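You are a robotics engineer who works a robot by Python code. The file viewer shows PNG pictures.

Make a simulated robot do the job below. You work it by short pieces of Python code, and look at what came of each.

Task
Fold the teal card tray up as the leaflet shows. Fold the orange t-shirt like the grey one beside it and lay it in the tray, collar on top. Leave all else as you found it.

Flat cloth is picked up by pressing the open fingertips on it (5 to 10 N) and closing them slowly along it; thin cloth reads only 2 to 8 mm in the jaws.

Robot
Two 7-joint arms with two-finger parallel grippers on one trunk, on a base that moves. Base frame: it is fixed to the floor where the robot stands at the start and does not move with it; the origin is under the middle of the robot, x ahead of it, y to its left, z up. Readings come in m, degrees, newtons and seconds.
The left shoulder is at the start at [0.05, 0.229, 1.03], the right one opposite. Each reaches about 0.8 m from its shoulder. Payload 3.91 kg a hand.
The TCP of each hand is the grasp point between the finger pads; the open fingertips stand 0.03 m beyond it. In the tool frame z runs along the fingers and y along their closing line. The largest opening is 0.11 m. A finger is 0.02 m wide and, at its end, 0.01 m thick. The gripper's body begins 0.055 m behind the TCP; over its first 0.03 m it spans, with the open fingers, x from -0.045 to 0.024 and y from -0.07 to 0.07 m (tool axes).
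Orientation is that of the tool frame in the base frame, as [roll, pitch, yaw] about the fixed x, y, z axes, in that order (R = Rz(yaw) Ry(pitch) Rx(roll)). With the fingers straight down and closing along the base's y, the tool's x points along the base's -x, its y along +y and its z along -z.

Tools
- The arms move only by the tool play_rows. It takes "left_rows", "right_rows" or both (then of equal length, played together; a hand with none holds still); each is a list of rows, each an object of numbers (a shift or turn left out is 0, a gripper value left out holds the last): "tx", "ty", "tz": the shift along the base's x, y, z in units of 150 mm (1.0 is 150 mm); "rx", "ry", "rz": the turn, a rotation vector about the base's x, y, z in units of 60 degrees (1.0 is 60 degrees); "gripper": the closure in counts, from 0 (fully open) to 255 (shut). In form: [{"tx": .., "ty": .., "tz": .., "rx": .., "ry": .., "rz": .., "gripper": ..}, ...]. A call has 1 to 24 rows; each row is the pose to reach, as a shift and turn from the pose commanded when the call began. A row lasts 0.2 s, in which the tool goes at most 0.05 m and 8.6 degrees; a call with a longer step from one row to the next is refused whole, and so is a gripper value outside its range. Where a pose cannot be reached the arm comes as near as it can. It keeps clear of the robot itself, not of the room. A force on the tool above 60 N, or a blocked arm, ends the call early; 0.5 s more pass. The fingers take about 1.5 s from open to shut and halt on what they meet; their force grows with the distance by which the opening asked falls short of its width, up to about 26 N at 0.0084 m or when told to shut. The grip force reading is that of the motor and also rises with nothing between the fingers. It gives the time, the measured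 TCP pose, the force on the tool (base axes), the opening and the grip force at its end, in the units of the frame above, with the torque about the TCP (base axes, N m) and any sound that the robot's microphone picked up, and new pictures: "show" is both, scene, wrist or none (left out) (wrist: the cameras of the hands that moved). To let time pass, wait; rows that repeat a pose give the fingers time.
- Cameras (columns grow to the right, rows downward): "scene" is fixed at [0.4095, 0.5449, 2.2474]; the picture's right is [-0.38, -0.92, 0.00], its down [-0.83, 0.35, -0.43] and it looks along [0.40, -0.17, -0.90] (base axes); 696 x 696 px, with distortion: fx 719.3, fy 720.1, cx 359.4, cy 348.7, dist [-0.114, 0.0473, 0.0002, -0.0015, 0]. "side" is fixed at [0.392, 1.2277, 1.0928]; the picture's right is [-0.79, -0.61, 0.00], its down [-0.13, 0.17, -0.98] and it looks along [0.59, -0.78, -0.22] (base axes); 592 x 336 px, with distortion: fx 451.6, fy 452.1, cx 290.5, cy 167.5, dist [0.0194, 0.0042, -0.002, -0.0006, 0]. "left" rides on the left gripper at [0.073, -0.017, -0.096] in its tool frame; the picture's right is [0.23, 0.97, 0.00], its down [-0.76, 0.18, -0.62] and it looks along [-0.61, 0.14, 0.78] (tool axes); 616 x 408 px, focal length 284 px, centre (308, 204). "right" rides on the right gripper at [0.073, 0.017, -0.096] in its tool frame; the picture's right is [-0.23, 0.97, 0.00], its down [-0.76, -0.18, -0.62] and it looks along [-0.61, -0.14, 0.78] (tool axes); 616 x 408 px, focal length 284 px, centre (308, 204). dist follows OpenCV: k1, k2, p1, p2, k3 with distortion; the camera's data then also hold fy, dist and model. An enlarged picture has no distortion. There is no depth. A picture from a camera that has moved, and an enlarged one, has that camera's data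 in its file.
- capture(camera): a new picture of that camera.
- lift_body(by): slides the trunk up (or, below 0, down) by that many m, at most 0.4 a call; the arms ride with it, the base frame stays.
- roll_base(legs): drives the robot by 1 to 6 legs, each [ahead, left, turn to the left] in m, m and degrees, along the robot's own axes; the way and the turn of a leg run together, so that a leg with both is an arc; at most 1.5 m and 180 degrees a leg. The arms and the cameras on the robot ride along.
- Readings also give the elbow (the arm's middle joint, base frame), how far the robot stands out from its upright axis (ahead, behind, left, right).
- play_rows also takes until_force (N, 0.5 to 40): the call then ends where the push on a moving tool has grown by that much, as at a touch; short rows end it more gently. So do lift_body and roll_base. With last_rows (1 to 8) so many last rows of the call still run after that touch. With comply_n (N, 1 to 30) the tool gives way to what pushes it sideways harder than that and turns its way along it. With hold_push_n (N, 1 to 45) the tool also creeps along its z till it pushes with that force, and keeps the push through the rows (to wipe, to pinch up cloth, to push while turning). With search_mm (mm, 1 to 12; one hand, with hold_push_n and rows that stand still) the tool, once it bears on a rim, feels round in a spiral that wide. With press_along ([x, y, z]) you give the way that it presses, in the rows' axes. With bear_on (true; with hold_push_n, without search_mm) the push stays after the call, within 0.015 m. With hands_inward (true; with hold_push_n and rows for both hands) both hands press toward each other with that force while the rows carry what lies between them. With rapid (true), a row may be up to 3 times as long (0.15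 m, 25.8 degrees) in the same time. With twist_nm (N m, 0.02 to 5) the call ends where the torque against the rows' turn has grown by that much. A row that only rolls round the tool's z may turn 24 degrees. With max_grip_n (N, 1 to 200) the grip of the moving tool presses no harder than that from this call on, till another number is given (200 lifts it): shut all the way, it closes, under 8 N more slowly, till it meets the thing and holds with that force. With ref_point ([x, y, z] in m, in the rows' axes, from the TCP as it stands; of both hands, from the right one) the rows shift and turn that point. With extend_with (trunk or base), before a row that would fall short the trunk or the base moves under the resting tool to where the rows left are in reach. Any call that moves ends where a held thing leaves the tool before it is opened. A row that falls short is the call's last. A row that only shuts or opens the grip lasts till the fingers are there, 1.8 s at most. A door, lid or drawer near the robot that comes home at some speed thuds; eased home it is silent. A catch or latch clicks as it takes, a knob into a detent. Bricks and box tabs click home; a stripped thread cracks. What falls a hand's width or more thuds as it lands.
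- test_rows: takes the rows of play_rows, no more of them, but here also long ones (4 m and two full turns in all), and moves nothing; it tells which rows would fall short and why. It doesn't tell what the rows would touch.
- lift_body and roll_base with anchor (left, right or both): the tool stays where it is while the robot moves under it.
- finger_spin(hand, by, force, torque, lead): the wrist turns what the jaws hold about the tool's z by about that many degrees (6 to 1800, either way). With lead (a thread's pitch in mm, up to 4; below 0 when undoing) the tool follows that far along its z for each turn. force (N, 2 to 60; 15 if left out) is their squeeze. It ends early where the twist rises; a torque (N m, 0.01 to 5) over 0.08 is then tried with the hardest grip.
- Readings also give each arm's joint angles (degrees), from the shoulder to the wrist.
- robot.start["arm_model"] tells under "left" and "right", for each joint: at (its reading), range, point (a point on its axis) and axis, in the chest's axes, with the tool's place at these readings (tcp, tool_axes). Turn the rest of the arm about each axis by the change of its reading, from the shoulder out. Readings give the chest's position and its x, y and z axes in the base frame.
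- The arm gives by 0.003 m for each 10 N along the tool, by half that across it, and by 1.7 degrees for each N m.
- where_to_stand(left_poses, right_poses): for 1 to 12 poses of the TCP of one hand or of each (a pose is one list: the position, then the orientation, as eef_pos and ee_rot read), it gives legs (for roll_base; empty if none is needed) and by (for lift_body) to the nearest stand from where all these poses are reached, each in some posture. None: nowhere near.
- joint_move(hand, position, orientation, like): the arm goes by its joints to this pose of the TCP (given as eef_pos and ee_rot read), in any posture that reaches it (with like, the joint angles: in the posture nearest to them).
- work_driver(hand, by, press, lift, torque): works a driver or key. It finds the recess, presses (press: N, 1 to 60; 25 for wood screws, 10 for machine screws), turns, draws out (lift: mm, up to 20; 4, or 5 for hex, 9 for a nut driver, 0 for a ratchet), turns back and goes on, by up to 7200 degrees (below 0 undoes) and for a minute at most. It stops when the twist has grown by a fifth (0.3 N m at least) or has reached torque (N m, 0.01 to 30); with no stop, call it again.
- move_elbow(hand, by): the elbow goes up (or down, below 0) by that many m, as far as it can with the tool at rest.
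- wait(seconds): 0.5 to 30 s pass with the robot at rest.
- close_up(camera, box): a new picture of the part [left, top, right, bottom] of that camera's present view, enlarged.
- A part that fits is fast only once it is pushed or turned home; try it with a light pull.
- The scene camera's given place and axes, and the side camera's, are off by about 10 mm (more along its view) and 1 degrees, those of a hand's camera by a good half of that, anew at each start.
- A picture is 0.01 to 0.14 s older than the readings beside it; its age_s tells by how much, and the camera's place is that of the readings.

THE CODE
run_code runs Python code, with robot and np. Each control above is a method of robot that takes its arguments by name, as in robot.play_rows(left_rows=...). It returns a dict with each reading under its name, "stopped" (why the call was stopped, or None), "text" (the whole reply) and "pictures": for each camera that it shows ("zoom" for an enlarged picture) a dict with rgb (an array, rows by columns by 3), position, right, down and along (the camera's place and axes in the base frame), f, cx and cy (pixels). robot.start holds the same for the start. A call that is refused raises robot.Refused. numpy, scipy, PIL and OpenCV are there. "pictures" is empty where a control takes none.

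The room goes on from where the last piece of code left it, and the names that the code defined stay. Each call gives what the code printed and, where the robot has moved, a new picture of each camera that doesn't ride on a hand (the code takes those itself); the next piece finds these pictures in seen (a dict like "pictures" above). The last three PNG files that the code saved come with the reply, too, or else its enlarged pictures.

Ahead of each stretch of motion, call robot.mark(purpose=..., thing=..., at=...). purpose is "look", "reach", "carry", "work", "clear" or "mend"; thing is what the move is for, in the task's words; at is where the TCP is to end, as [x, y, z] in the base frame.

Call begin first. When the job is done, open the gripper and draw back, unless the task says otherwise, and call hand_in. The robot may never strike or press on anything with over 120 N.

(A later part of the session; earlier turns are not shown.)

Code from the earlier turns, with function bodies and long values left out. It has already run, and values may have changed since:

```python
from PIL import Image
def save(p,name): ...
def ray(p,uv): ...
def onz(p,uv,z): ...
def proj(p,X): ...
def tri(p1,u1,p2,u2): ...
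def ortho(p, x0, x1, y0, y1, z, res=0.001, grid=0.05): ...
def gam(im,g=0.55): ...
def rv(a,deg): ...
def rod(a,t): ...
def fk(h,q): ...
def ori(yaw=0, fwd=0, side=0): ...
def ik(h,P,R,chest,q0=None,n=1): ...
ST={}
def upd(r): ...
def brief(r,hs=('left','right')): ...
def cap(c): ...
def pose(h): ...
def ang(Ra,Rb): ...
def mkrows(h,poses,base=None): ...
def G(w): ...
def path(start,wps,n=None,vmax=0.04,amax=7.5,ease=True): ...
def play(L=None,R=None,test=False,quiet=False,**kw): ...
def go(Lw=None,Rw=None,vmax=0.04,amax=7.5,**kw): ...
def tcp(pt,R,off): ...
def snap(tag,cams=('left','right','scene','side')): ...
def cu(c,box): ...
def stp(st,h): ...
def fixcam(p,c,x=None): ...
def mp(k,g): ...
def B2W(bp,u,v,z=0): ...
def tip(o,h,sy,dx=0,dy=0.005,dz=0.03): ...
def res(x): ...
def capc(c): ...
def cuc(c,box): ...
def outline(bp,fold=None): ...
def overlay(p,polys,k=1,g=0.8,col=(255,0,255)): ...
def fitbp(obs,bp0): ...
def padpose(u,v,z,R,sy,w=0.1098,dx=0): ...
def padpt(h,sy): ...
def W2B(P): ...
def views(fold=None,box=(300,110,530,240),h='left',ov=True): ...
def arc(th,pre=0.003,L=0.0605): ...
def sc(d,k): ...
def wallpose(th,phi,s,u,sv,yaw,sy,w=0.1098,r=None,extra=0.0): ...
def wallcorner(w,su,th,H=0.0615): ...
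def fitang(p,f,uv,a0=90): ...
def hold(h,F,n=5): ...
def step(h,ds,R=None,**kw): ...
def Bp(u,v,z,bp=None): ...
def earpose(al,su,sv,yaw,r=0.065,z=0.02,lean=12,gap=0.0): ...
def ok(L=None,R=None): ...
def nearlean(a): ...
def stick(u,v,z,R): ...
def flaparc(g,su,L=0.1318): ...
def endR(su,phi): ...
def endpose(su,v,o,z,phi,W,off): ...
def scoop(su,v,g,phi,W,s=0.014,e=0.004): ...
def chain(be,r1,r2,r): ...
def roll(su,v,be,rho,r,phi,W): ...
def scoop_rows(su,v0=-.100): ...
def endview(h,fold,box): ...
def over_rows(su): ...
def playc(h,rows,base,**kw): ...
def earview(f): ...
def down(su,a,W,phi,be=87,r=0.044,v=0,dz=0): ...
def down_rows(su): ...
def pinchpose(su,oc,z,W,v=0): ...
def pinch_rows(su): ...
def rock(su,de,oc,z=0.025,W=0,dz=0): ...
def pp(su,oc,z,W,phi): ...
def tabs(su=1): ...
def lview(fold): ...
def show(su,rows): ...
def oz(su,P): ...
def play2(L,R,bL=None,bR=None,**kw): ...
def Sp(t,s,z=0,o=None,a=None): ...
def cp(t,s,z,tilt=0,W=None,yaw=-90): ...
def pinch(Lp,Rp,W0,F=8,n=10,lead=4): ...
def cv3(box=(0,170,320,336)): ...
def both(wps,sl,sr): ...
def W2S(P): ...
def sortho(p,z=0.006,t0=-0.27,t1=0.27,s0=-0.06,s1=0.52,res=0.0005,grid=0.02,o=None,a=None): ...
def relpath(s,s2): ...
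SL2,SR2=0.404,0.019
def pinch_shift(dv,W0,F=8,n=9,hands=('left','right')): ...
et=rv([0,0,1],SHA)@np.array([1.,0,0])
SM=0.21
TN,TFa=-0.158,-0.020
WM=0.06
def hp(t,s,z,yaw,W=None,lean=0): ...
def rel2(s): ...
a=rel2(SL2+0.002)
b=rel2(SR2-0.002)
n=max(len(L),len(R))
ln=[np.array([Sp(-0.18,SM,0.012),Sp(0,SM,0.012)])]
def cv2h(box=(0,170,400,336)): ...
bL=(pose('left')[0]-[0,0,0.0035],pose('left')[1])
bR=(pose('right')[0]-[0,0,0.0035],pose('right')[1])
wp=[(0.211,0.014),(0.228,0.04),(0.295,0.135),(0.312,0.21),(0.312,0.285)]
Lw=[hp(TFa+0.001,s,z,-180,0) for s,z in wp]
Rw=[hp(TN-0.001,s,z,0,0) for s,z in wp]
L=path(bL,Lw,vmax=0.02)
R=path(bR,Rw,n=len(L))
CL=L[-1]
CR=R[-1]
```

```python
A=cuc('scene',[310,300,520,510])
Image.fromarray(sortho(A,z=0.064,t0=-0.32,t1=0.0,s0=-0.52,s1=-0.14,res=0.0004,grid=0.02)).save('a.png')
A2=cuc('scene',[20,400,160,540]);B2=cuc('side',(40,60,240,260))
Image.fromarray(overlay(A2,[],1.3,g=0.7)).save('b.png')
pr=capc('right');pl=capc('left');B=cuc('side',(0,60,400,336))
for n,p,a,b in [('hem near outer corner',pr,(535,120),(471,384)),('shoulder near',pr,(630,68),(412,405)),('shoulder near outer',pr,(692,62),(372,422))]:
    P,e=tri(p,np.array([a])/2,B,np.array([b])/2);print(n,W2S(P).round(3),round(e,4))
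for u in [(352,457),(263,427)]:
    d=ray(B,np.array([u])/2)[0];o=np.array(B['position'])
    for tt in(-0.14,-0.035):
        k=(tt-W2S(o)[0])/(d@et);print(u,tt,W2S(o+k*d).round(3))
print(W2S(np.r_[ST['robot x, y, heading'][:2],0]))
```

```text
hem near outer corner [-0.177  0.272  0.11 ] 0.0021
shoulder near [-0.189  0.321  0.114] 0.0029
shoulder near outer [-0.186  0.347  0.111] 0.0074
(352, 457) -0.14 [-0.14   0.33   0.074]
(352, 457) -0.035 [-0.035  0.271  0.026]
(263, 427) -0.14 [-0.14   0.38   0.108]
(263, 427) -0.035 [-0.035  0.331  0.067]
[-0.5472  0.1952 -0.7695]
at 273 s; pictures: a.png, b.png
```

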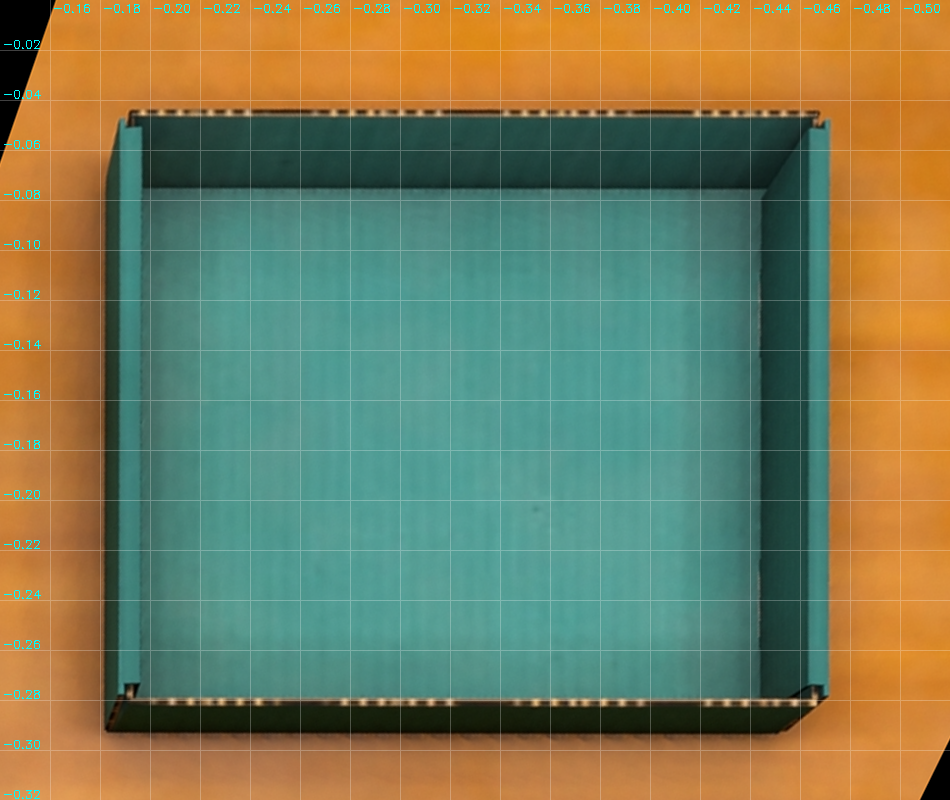

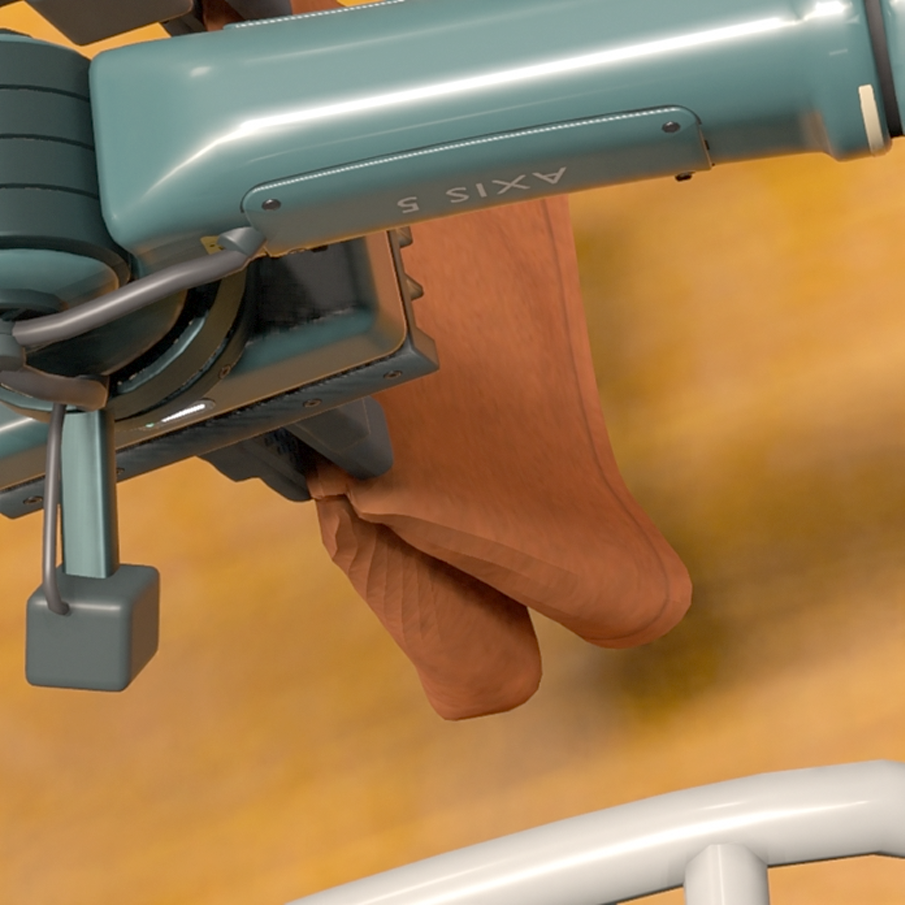

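```python
SW=-0.196;DT=-0.072
lay=[(-0.062,0.25,0,0.6),(-0.05,0.222,0,0.95),(-0.01,0.20,4,1),(0.05,0.165,11,1),(0.11,0.12,16,1),(0.16,0.085,17,1),(0.20,0.046,15,1),(0.222,0.022,14,1)]
def laypts(lay,ds=0,dt=0):
    return ([hp(TFa+0.001+DT*f-dt,SW-d-ds,z,-180,0,le) for d,z,le,f in lay],[hp(TN-0.001+DT*f-dt,SW-d-ds,z,0,0,le) for d,z,le,f in lay])
for ds,dt in[(-0.445,0),(-0.445,0.015),(-0.46,0),(-0.475,0),(-0.495,0)]:
    Lw,Rw=laypts(lay,ds,dt)
    print(ds,dt,robot.test_rows(left_rows=mkrows('left',Lw),right_rows=mkrows('right',Rw))['text'])
```

```text
-0.445 0 left hand would fall short: row 7, 8 (row 7: joint 2 at its end (1 is at the shoulder); short by 0.031 m and 1.0 degrees; no clear posture reaches the last pose from here; it does with the base 0.0 m ahead and -0.1 to the left; it does with the tool turned by [-22.0, -20.0, -5.0] degrees about the base axes; with extend_with the robot looks for a place from which the rows are in reach)
-0.445 0.015 left hand would fall short: row 7, 8 (row 7: joint 2 at its end (1 is at the shoulder); short by 0.021 m and 1.0 degrees; no clear posture reaches the last pose from here; it does with the base 0.0 m ahead and -0.1 to the left; it does with the tool turned by [-11.0, -10.0, -3.0] degrees about the base axes; with extend_with the robot looks for a place from which the rows are in reach)
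-0.46 0 left hand would fall short: row 7, 8 (row 7: joint 2 at its end (1 is at the shoulder); short by 0.009 m and 0.0 degrees; no clear posture reaches the last pose from here; it does with the base 0.1 m ahead and 0.0 to the left; it does with the tool turned by [-11.0, -10.0, -3.0] degrees about the base axes; with extend_with the robot looks for a place from which the rows are in reach)
-0.475 0 left hand would fall short: row 8 (row 8: joint 2 at its end (1 is at the shoulder); short by 0.019 m and 1.0 degrees; no clear posture reaches the last pose from here; it does with the base 0.1 m ahead and 0.0 to the left; it does with the tool turned by [-1.0, -15.0, -4.0] degrees about the base axes; with extend_with the robot looks for a place from which the rows are in reach)
-0.495 0 every row is in reach
at 273 s; pictures: scene, side
```

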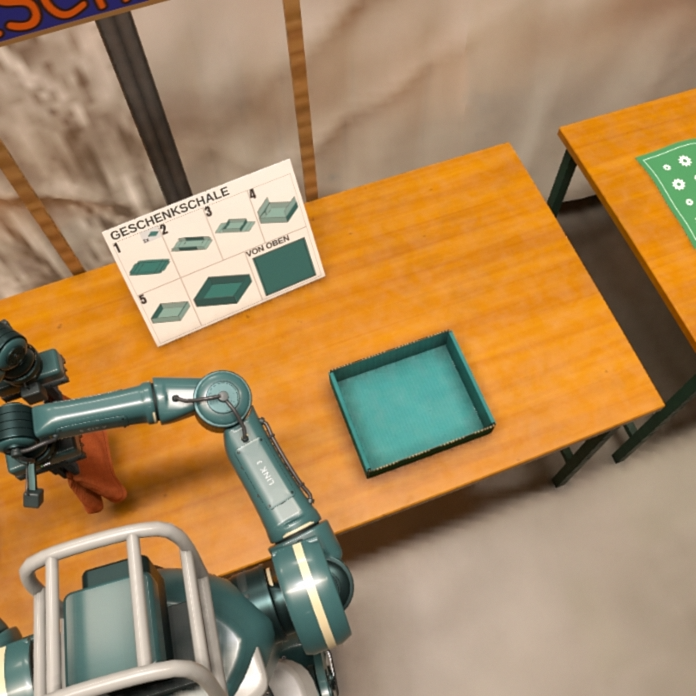

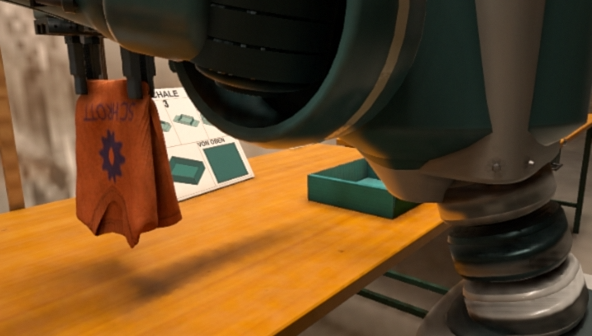

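```python
DS=-0.51
lay=[(-0.021,0.222,0,1),(0.005,0.198,4,1),(0.05,0.165,11,1),(0.11,0.12,16,1),(0.16,0.085,17,1),(0.20,0.046,15,1),(0.222,0.022,14,1),(0.228,0.05,12,1),(0.225,0.13,5,1)]
Lw,Rw=laypts(lay,DS,0);ok(Lw,Rw)
L=path(CL,Lw[:1],vmax=0.014);R=path(CR,Rw[:1],n=len(L));print(len(L))
robot.mark(purpose='carry',thing='orange t-shirt to the teal tray',at=[float(x) for x in laypts(lay)[0][0][0]])
r=play2(L,R,CL,CR)
r=upd(robot.roll_base(legs=[[0.0,DS,0.0]]));brief(r);print(ST['robot x, y, heading'])
print(W2S(pose('left')[0]),W2S(pose('right')[0]))
cv2h((200,100,500,270))
```

```text
9
t 275.0 stopped: None
  left [0.9861, 0.8888, 1.0204] [-179.5, 0.3, -2.9] F [-0.4, -0.2, 0.0] T [0.04, -0.01, 0.0] w 0.0084 6.3 q [95.9, 36.2, -83.2, 100.0, 96.6, -99.9, -115.5]
  right [0.8445, 0.894, 1.0204] [-179.5, -0.1, 177.3] F [0.3, -0.7, -0.1] T [-0.02, 0.0, 0.03] w 0.0072 22.3 q [101.1, -9.3, -84.9, 89.9, -78.9, 93.5, -80.0]
  > left joints allow a turn about the tool's z of: [50.0, -290.0]
  > right joints allow a turn about the tool's z of: [280.0, -90.0]
  > stops so far: 2, the hardest at 87 N
t 280.4 stopped: None
  left [0.9609, 0.3785, 1.02] [-179.5, 0.4, -3.0] F [-0.8, 0.1, 0.3] T [0.0, 0.02, 0.01] w 0.0084 6.1 q [95.9, 36.2, -83.2, 99.8, 96.6, -99.9, -115.7]
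  right [0.8191, 0.3852, 1.0205] [-179.5, -0.2, 177.2] F [0.2, 0.3, -0.5] T [0.02, -0.01, 0.0] w 0.0072 22.6 q [101.1, -9.3, -84.9, 89.9, -78.8, 93.5, -80.1]
  > stops so far: 2, the hardest at 87 N
[0.4991, 0.2641, -2.9]
[-0.0898 -0.1758  0.2505] [-0.2318 -0.1763  0.251 ]
at 281 s; pictures: scene, side, a.png, c.png, b.png
```

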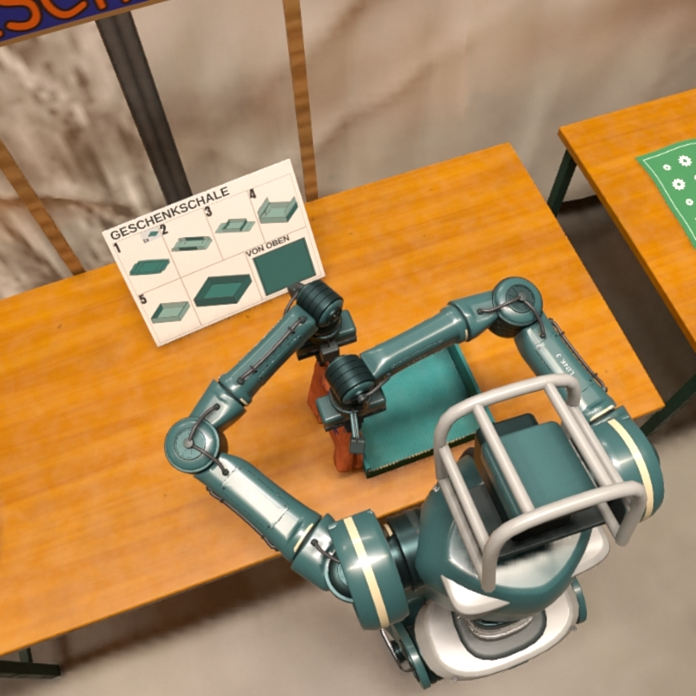

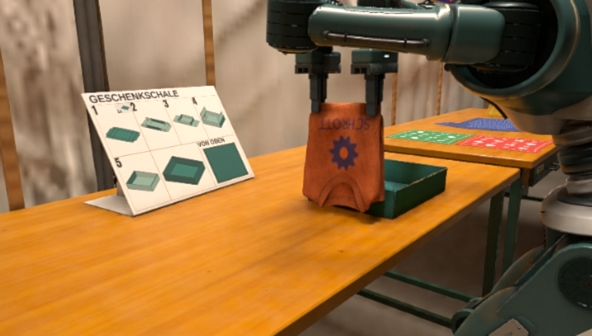

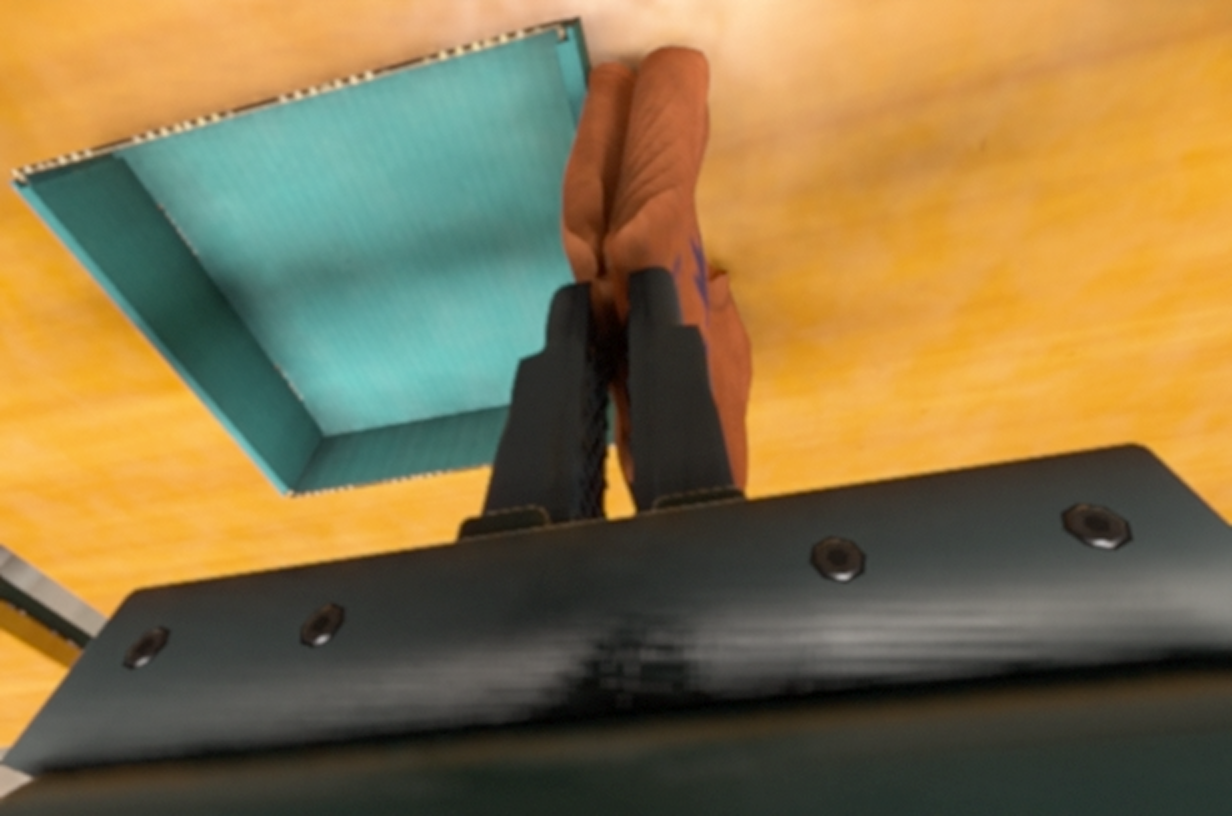

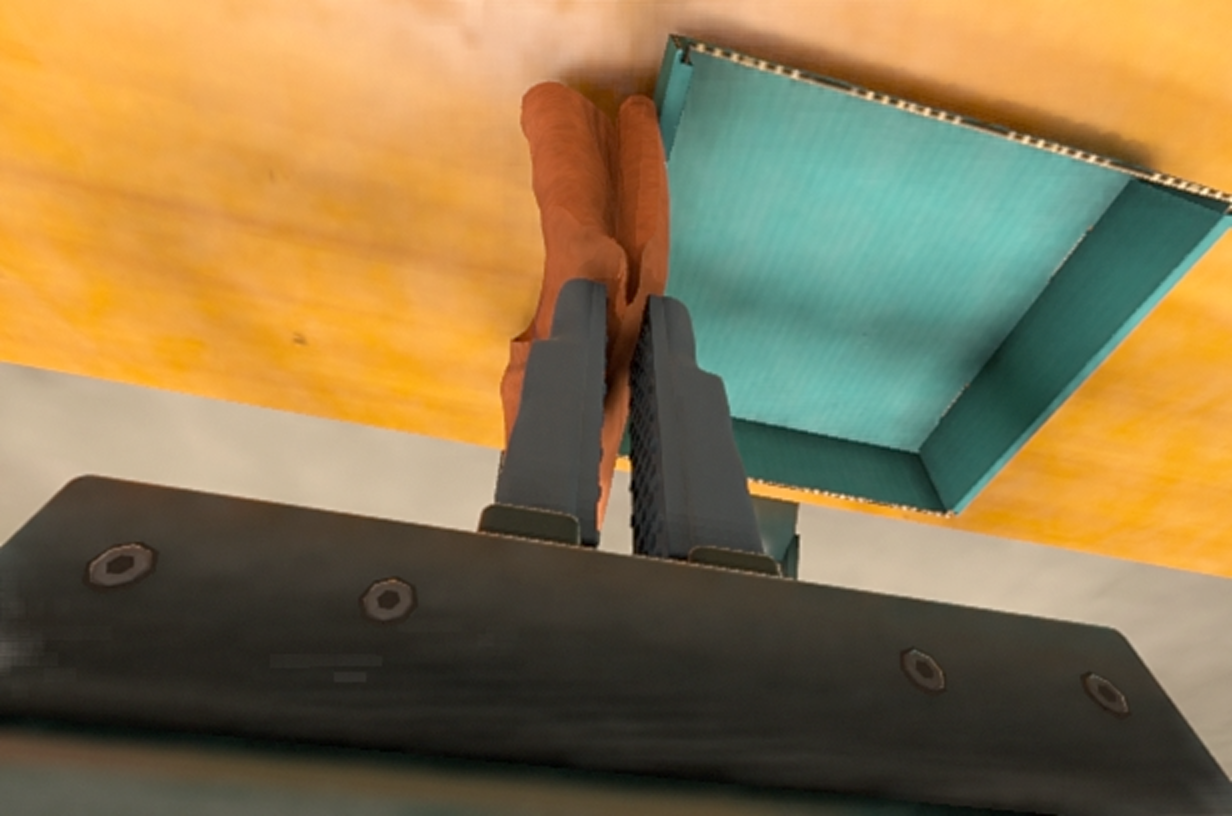

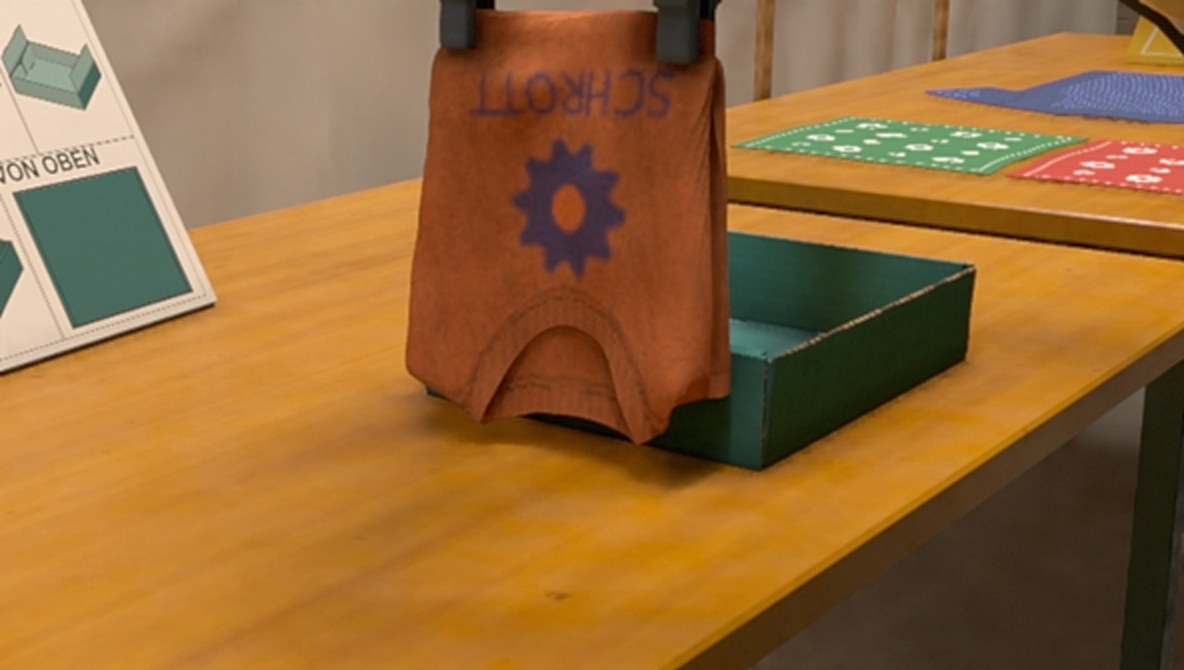

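```python
Lw,Rw=laypts(lay[1:4])
bL=pose('left');bR=pose('right')
L=path(bL,Lw,vmax=0.015);R=path(bR,Rw,n=len(L));print(len(L));ok(L+laypts(lay[4:])[0],R+laypts(lay[4:])[1])
robot.mark(purpose='carry',thing='orange t-shirt into the teal tray',at=[float(x) for x in laypts(lay)[0][6][0]])
r=play2(L,R,bL,bR);CL=L[-1];CR=R[-1]
cv2h((270,110,470,240))
```

```text
14
t 284.6 stopped: None
  left [0.952, 0.2386, 0.9181] [-164.1, -0.1, -2.8] F [0.2, 0.2, -0.9] T [0.01, -0.01, 0.0] w 0.0083 5.8 q [88.8, 4.6, -94.7, 80.5, 85.6, -100.4, -104.2]
  right [0.814, 0.2464, 0.918] [163.6, 0.1, 177.0] F [0.4, 0.2, -0.3] T [-0.04, -0.01, 0.0] w 0.0071 22.6 q [85.2, 27.2, -92.4, 124.6, -98.5, 72.5, -82.0]
  > left joints allow a turn about the tool's z of: [60.0, -280.0]
  > right joints allow a turn about the tool's z of: [270.0, -90.0]
  > stops so far: 2, the hardest at 87 N
at 286 s; pictures: scene, side, a.png, c.png, b.png
```

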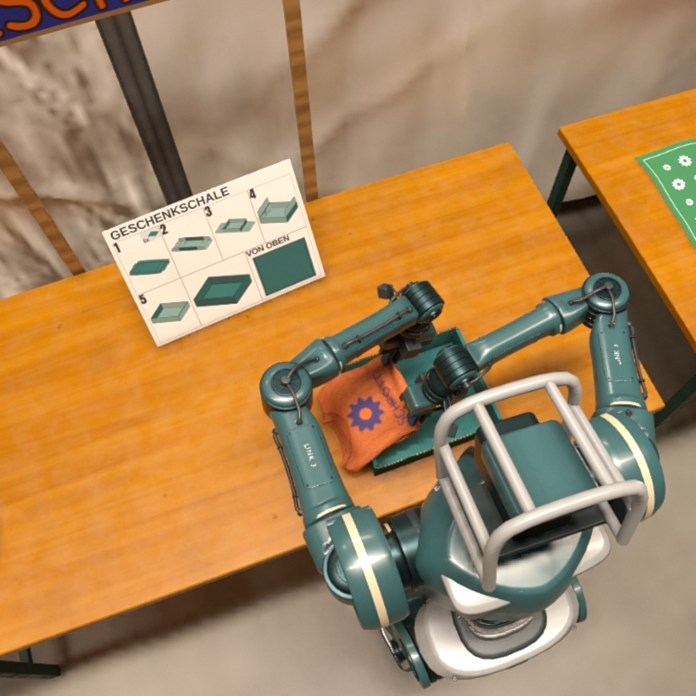

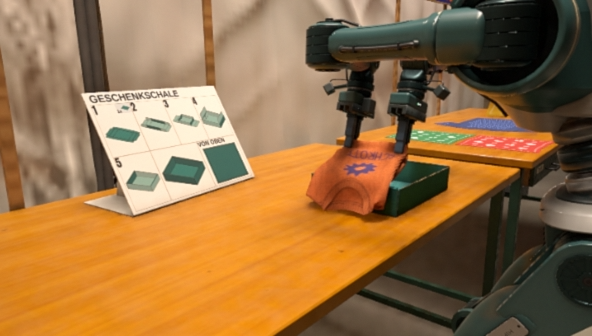

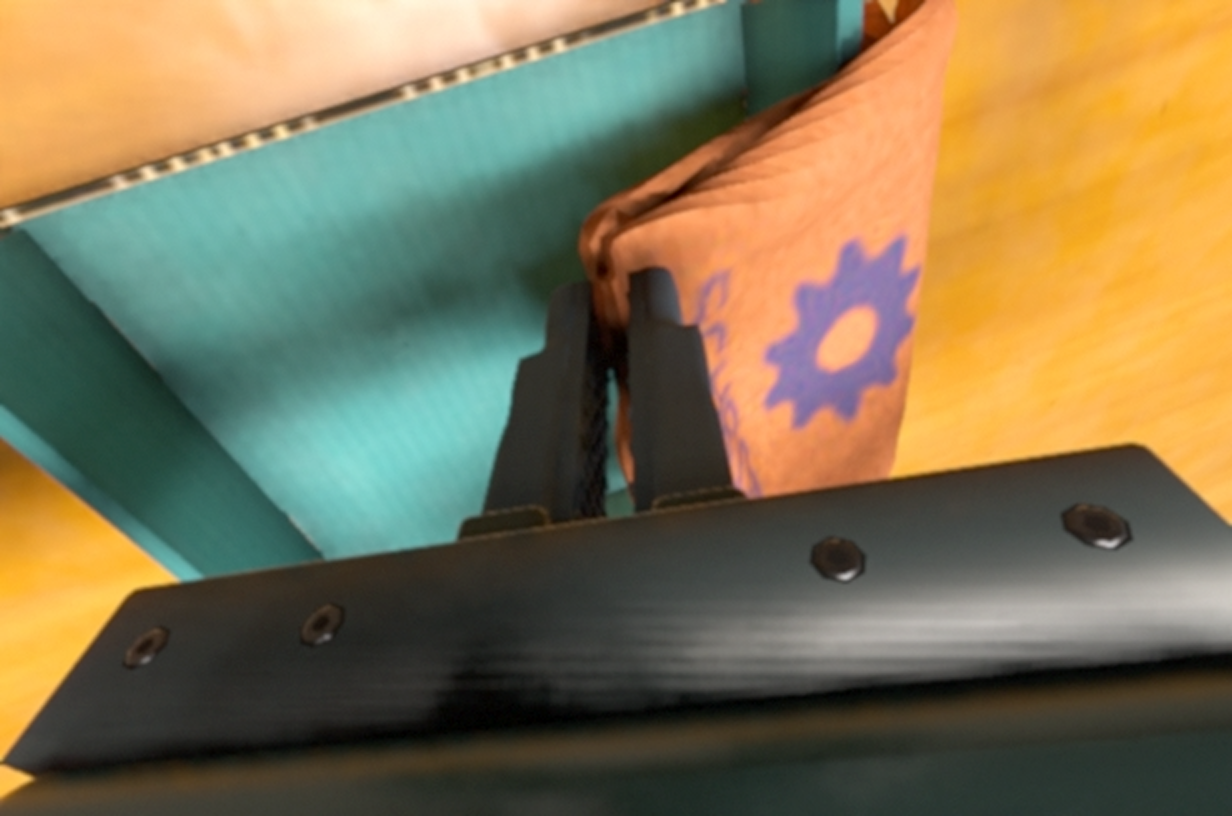

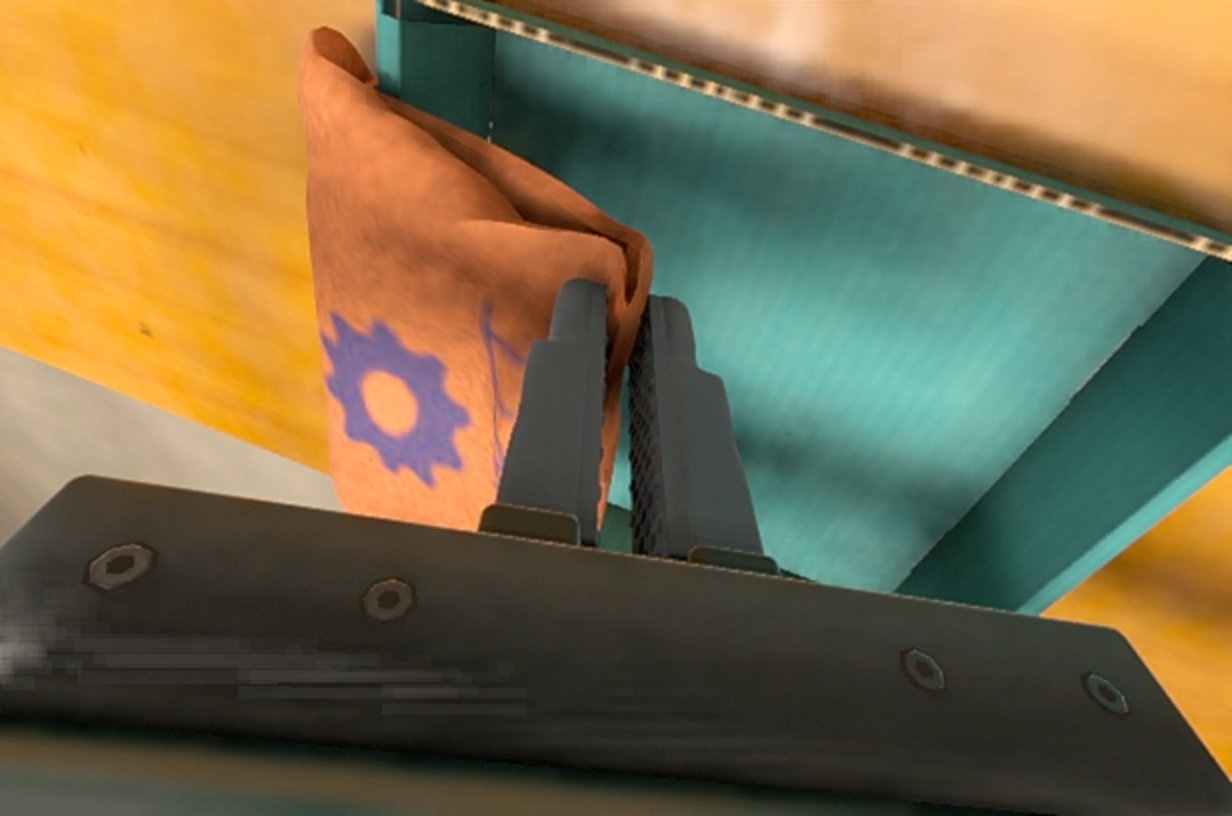

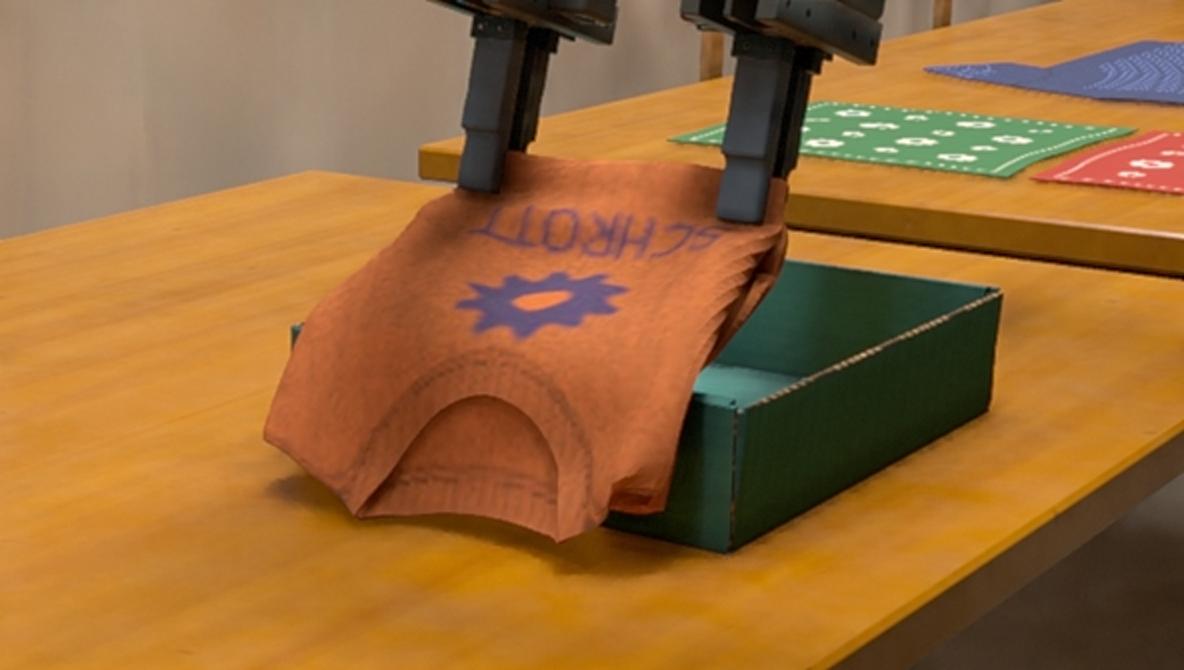

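```python
def traypoly(t,s,a=0):
    R_=rv([0,0,1],a);f=lambda dt,ds,z:Sp(t+(R_@[dt,ds,0])[0],s+(R_@[dt,ds,0])[1],z)
    return [np.array([f(x,y,z) for x,y in[(-ht,-hs),(ht,-hs),(ht,hs),(-ht,hs)]]) for ht,hs,z in[(0.118,0.142,0.064),(0.114,0.133,0.0025)]],f
def traycheck():
    A=cuc('scene',[310,300,520,510])
    Image.fromarray(sortho(A,z=0.064,t0=-0.32,t1=0.0,s0=-0.56,s1=-0.12,res=0.0004,grid=0.02)).save('a.png')
    Image.fromarray(sortho(capc('left'),z=0.064,t0=-0.32,t1=0.0,s0=-0.56,s1=-0.12,res=0.0004,grid=0.02)).save('b.png')
    Image.fromarray(sortho(capc('right'),z=0.064,t0=-0.32,t1=0.0,s0=-0.56,s1=-0.12,res=0.0004,grid=0.02)).save('c.png')
traycheck()
```

```text
at 286 s; pictures: a.png, b.png, c.png
```

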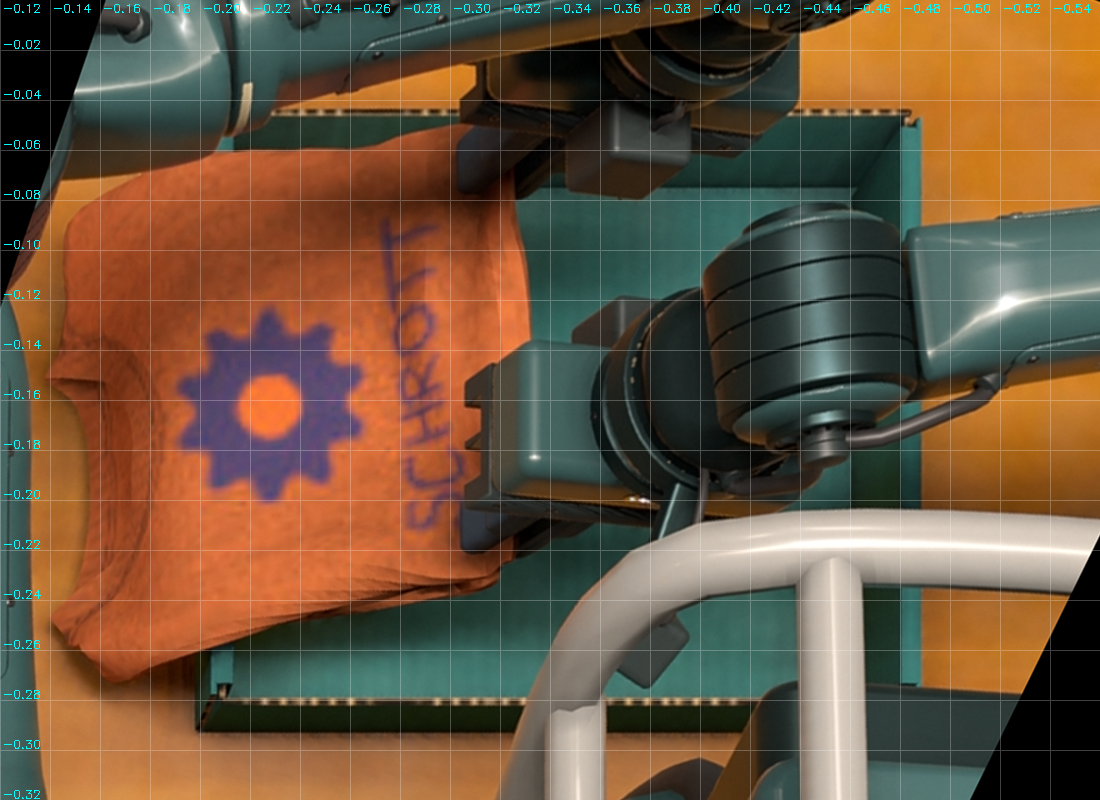

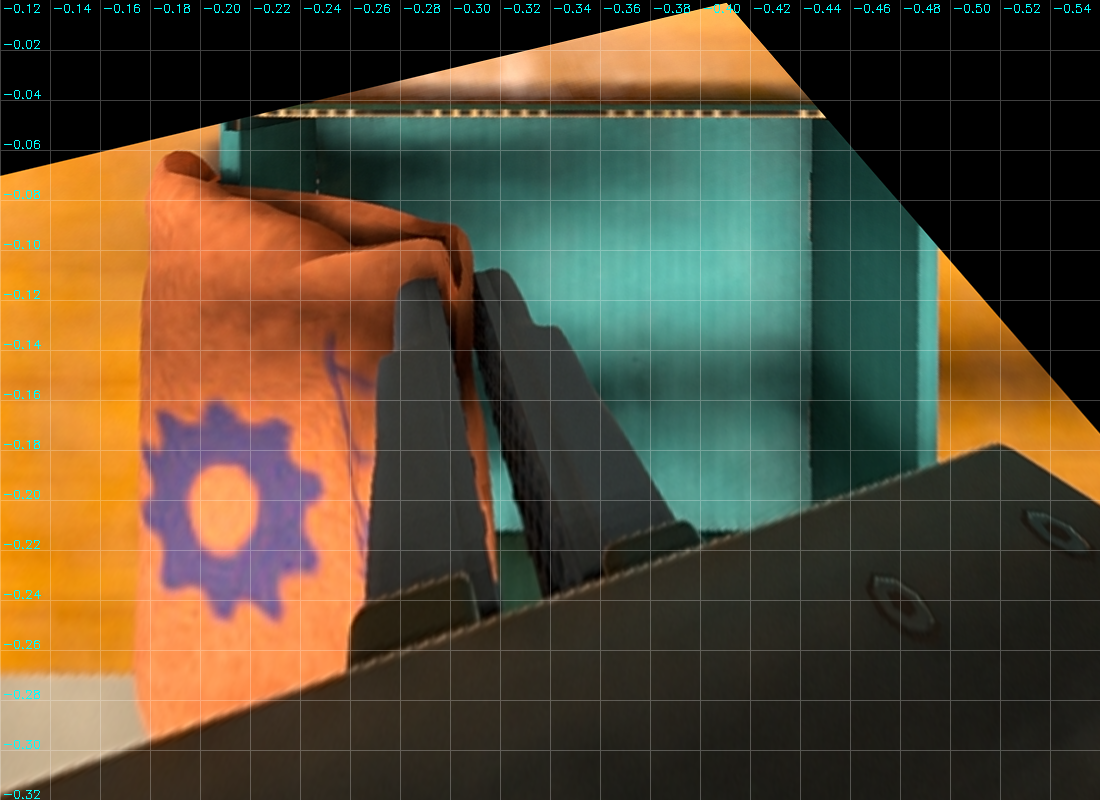

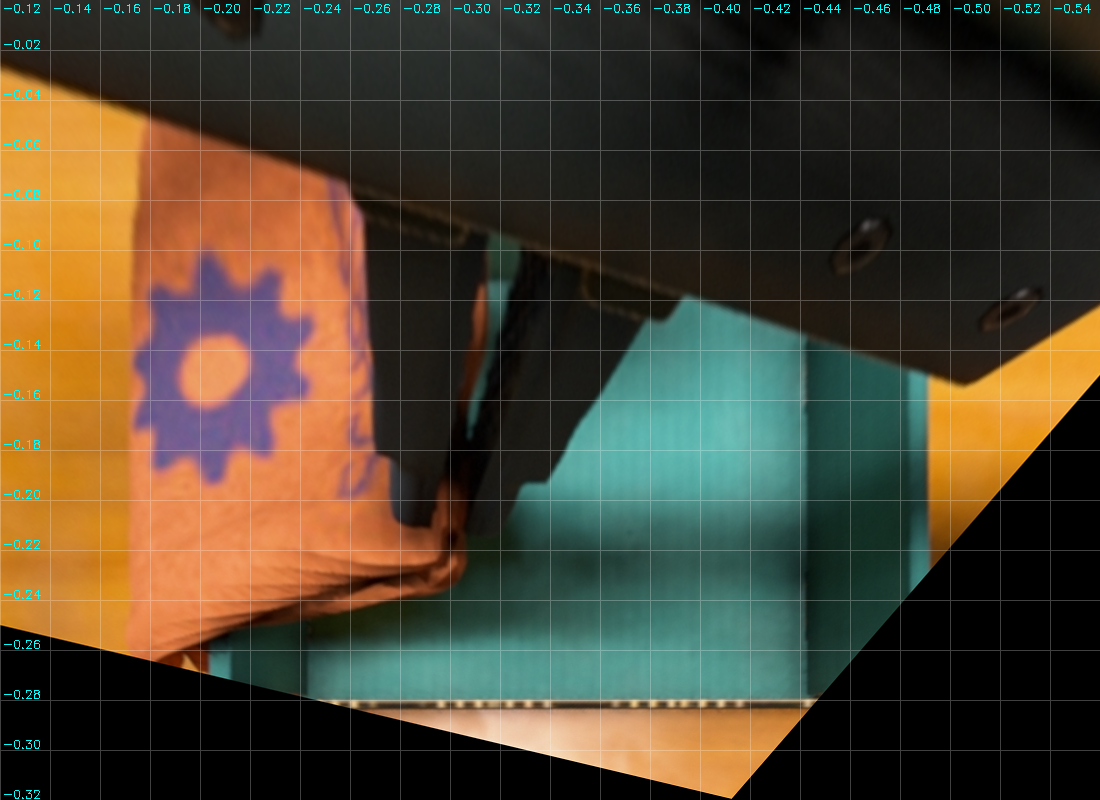

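```python
SW=-0.214
lay2=[(0.101,0.143,17,1),(0.124,0.153,18,1),(0.15,0.138,18,1)]
Lw,Rw=laypts(lay2)
L=path(CL,Lw,vmax=0.012);R=path(CR,Rw,n=len(L));print(len(L));ok(L,R)
robot.mark(purpose='carry',thing='orange t-shirt into the teal tray',at=[float(x) for x in L[-1][0]])
r=play2(L,R,CL,CR);CL=L[-1];CR=R[-1]
def traycheck2():
    k=dict(z=0.064,t0=-0.32,t1=0.0,s0=-0.58,s1=-0.12,res=0.0005,grid=0.02)
    Image.fromarray(np.vstack([sortho(cuc('scene',[310,300,520,510]),**k),sortho(capc('left'),**k)])).save('a.png')
    Image.fromarray(overlay(cuc('side',(270,110,470,240)),[],2,g=0.8)).save('b.png')
    Image.fromarray(np.vstack([overlay(capc('right'),[],1.5,g=0.8),overlay(capc('left'),[],1.5,g=0.8)])).save('c.png')
traycheck2()
```

```text
8
t 288.0 stopped: None
  left [0.9487, 0.1812, 0.9353] [-162.1, 0.0, -2.9] F [-0.8, 0.1, -0.8] T [-0.01, 0.01, -0.01] w 0.0083 6.0 q [92.0, -8.0, -96.6, 66.9, 89.8, -101.8, -105.8]
  right [0.8096, 0.1875, 0.937] [162.2, 0.1, 177.0] F [0.1, 0.6, -0.8] T [-0.05, 0.0, -0.03] w 0.0071 22.6 q [85.5, 40.8, -89.6, 131.5, -94.5, 72.6, -89.2]
  > left joints allow a turn about the tool's z of: [60.0, -280.0]
  > right joints allow a turn about the tool's z of: [260.0, -80.0]
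  > stops so far: 2, the hardest at 87 N
at 288 s; pictures: scene, side, a.png, b.png, c.png
```

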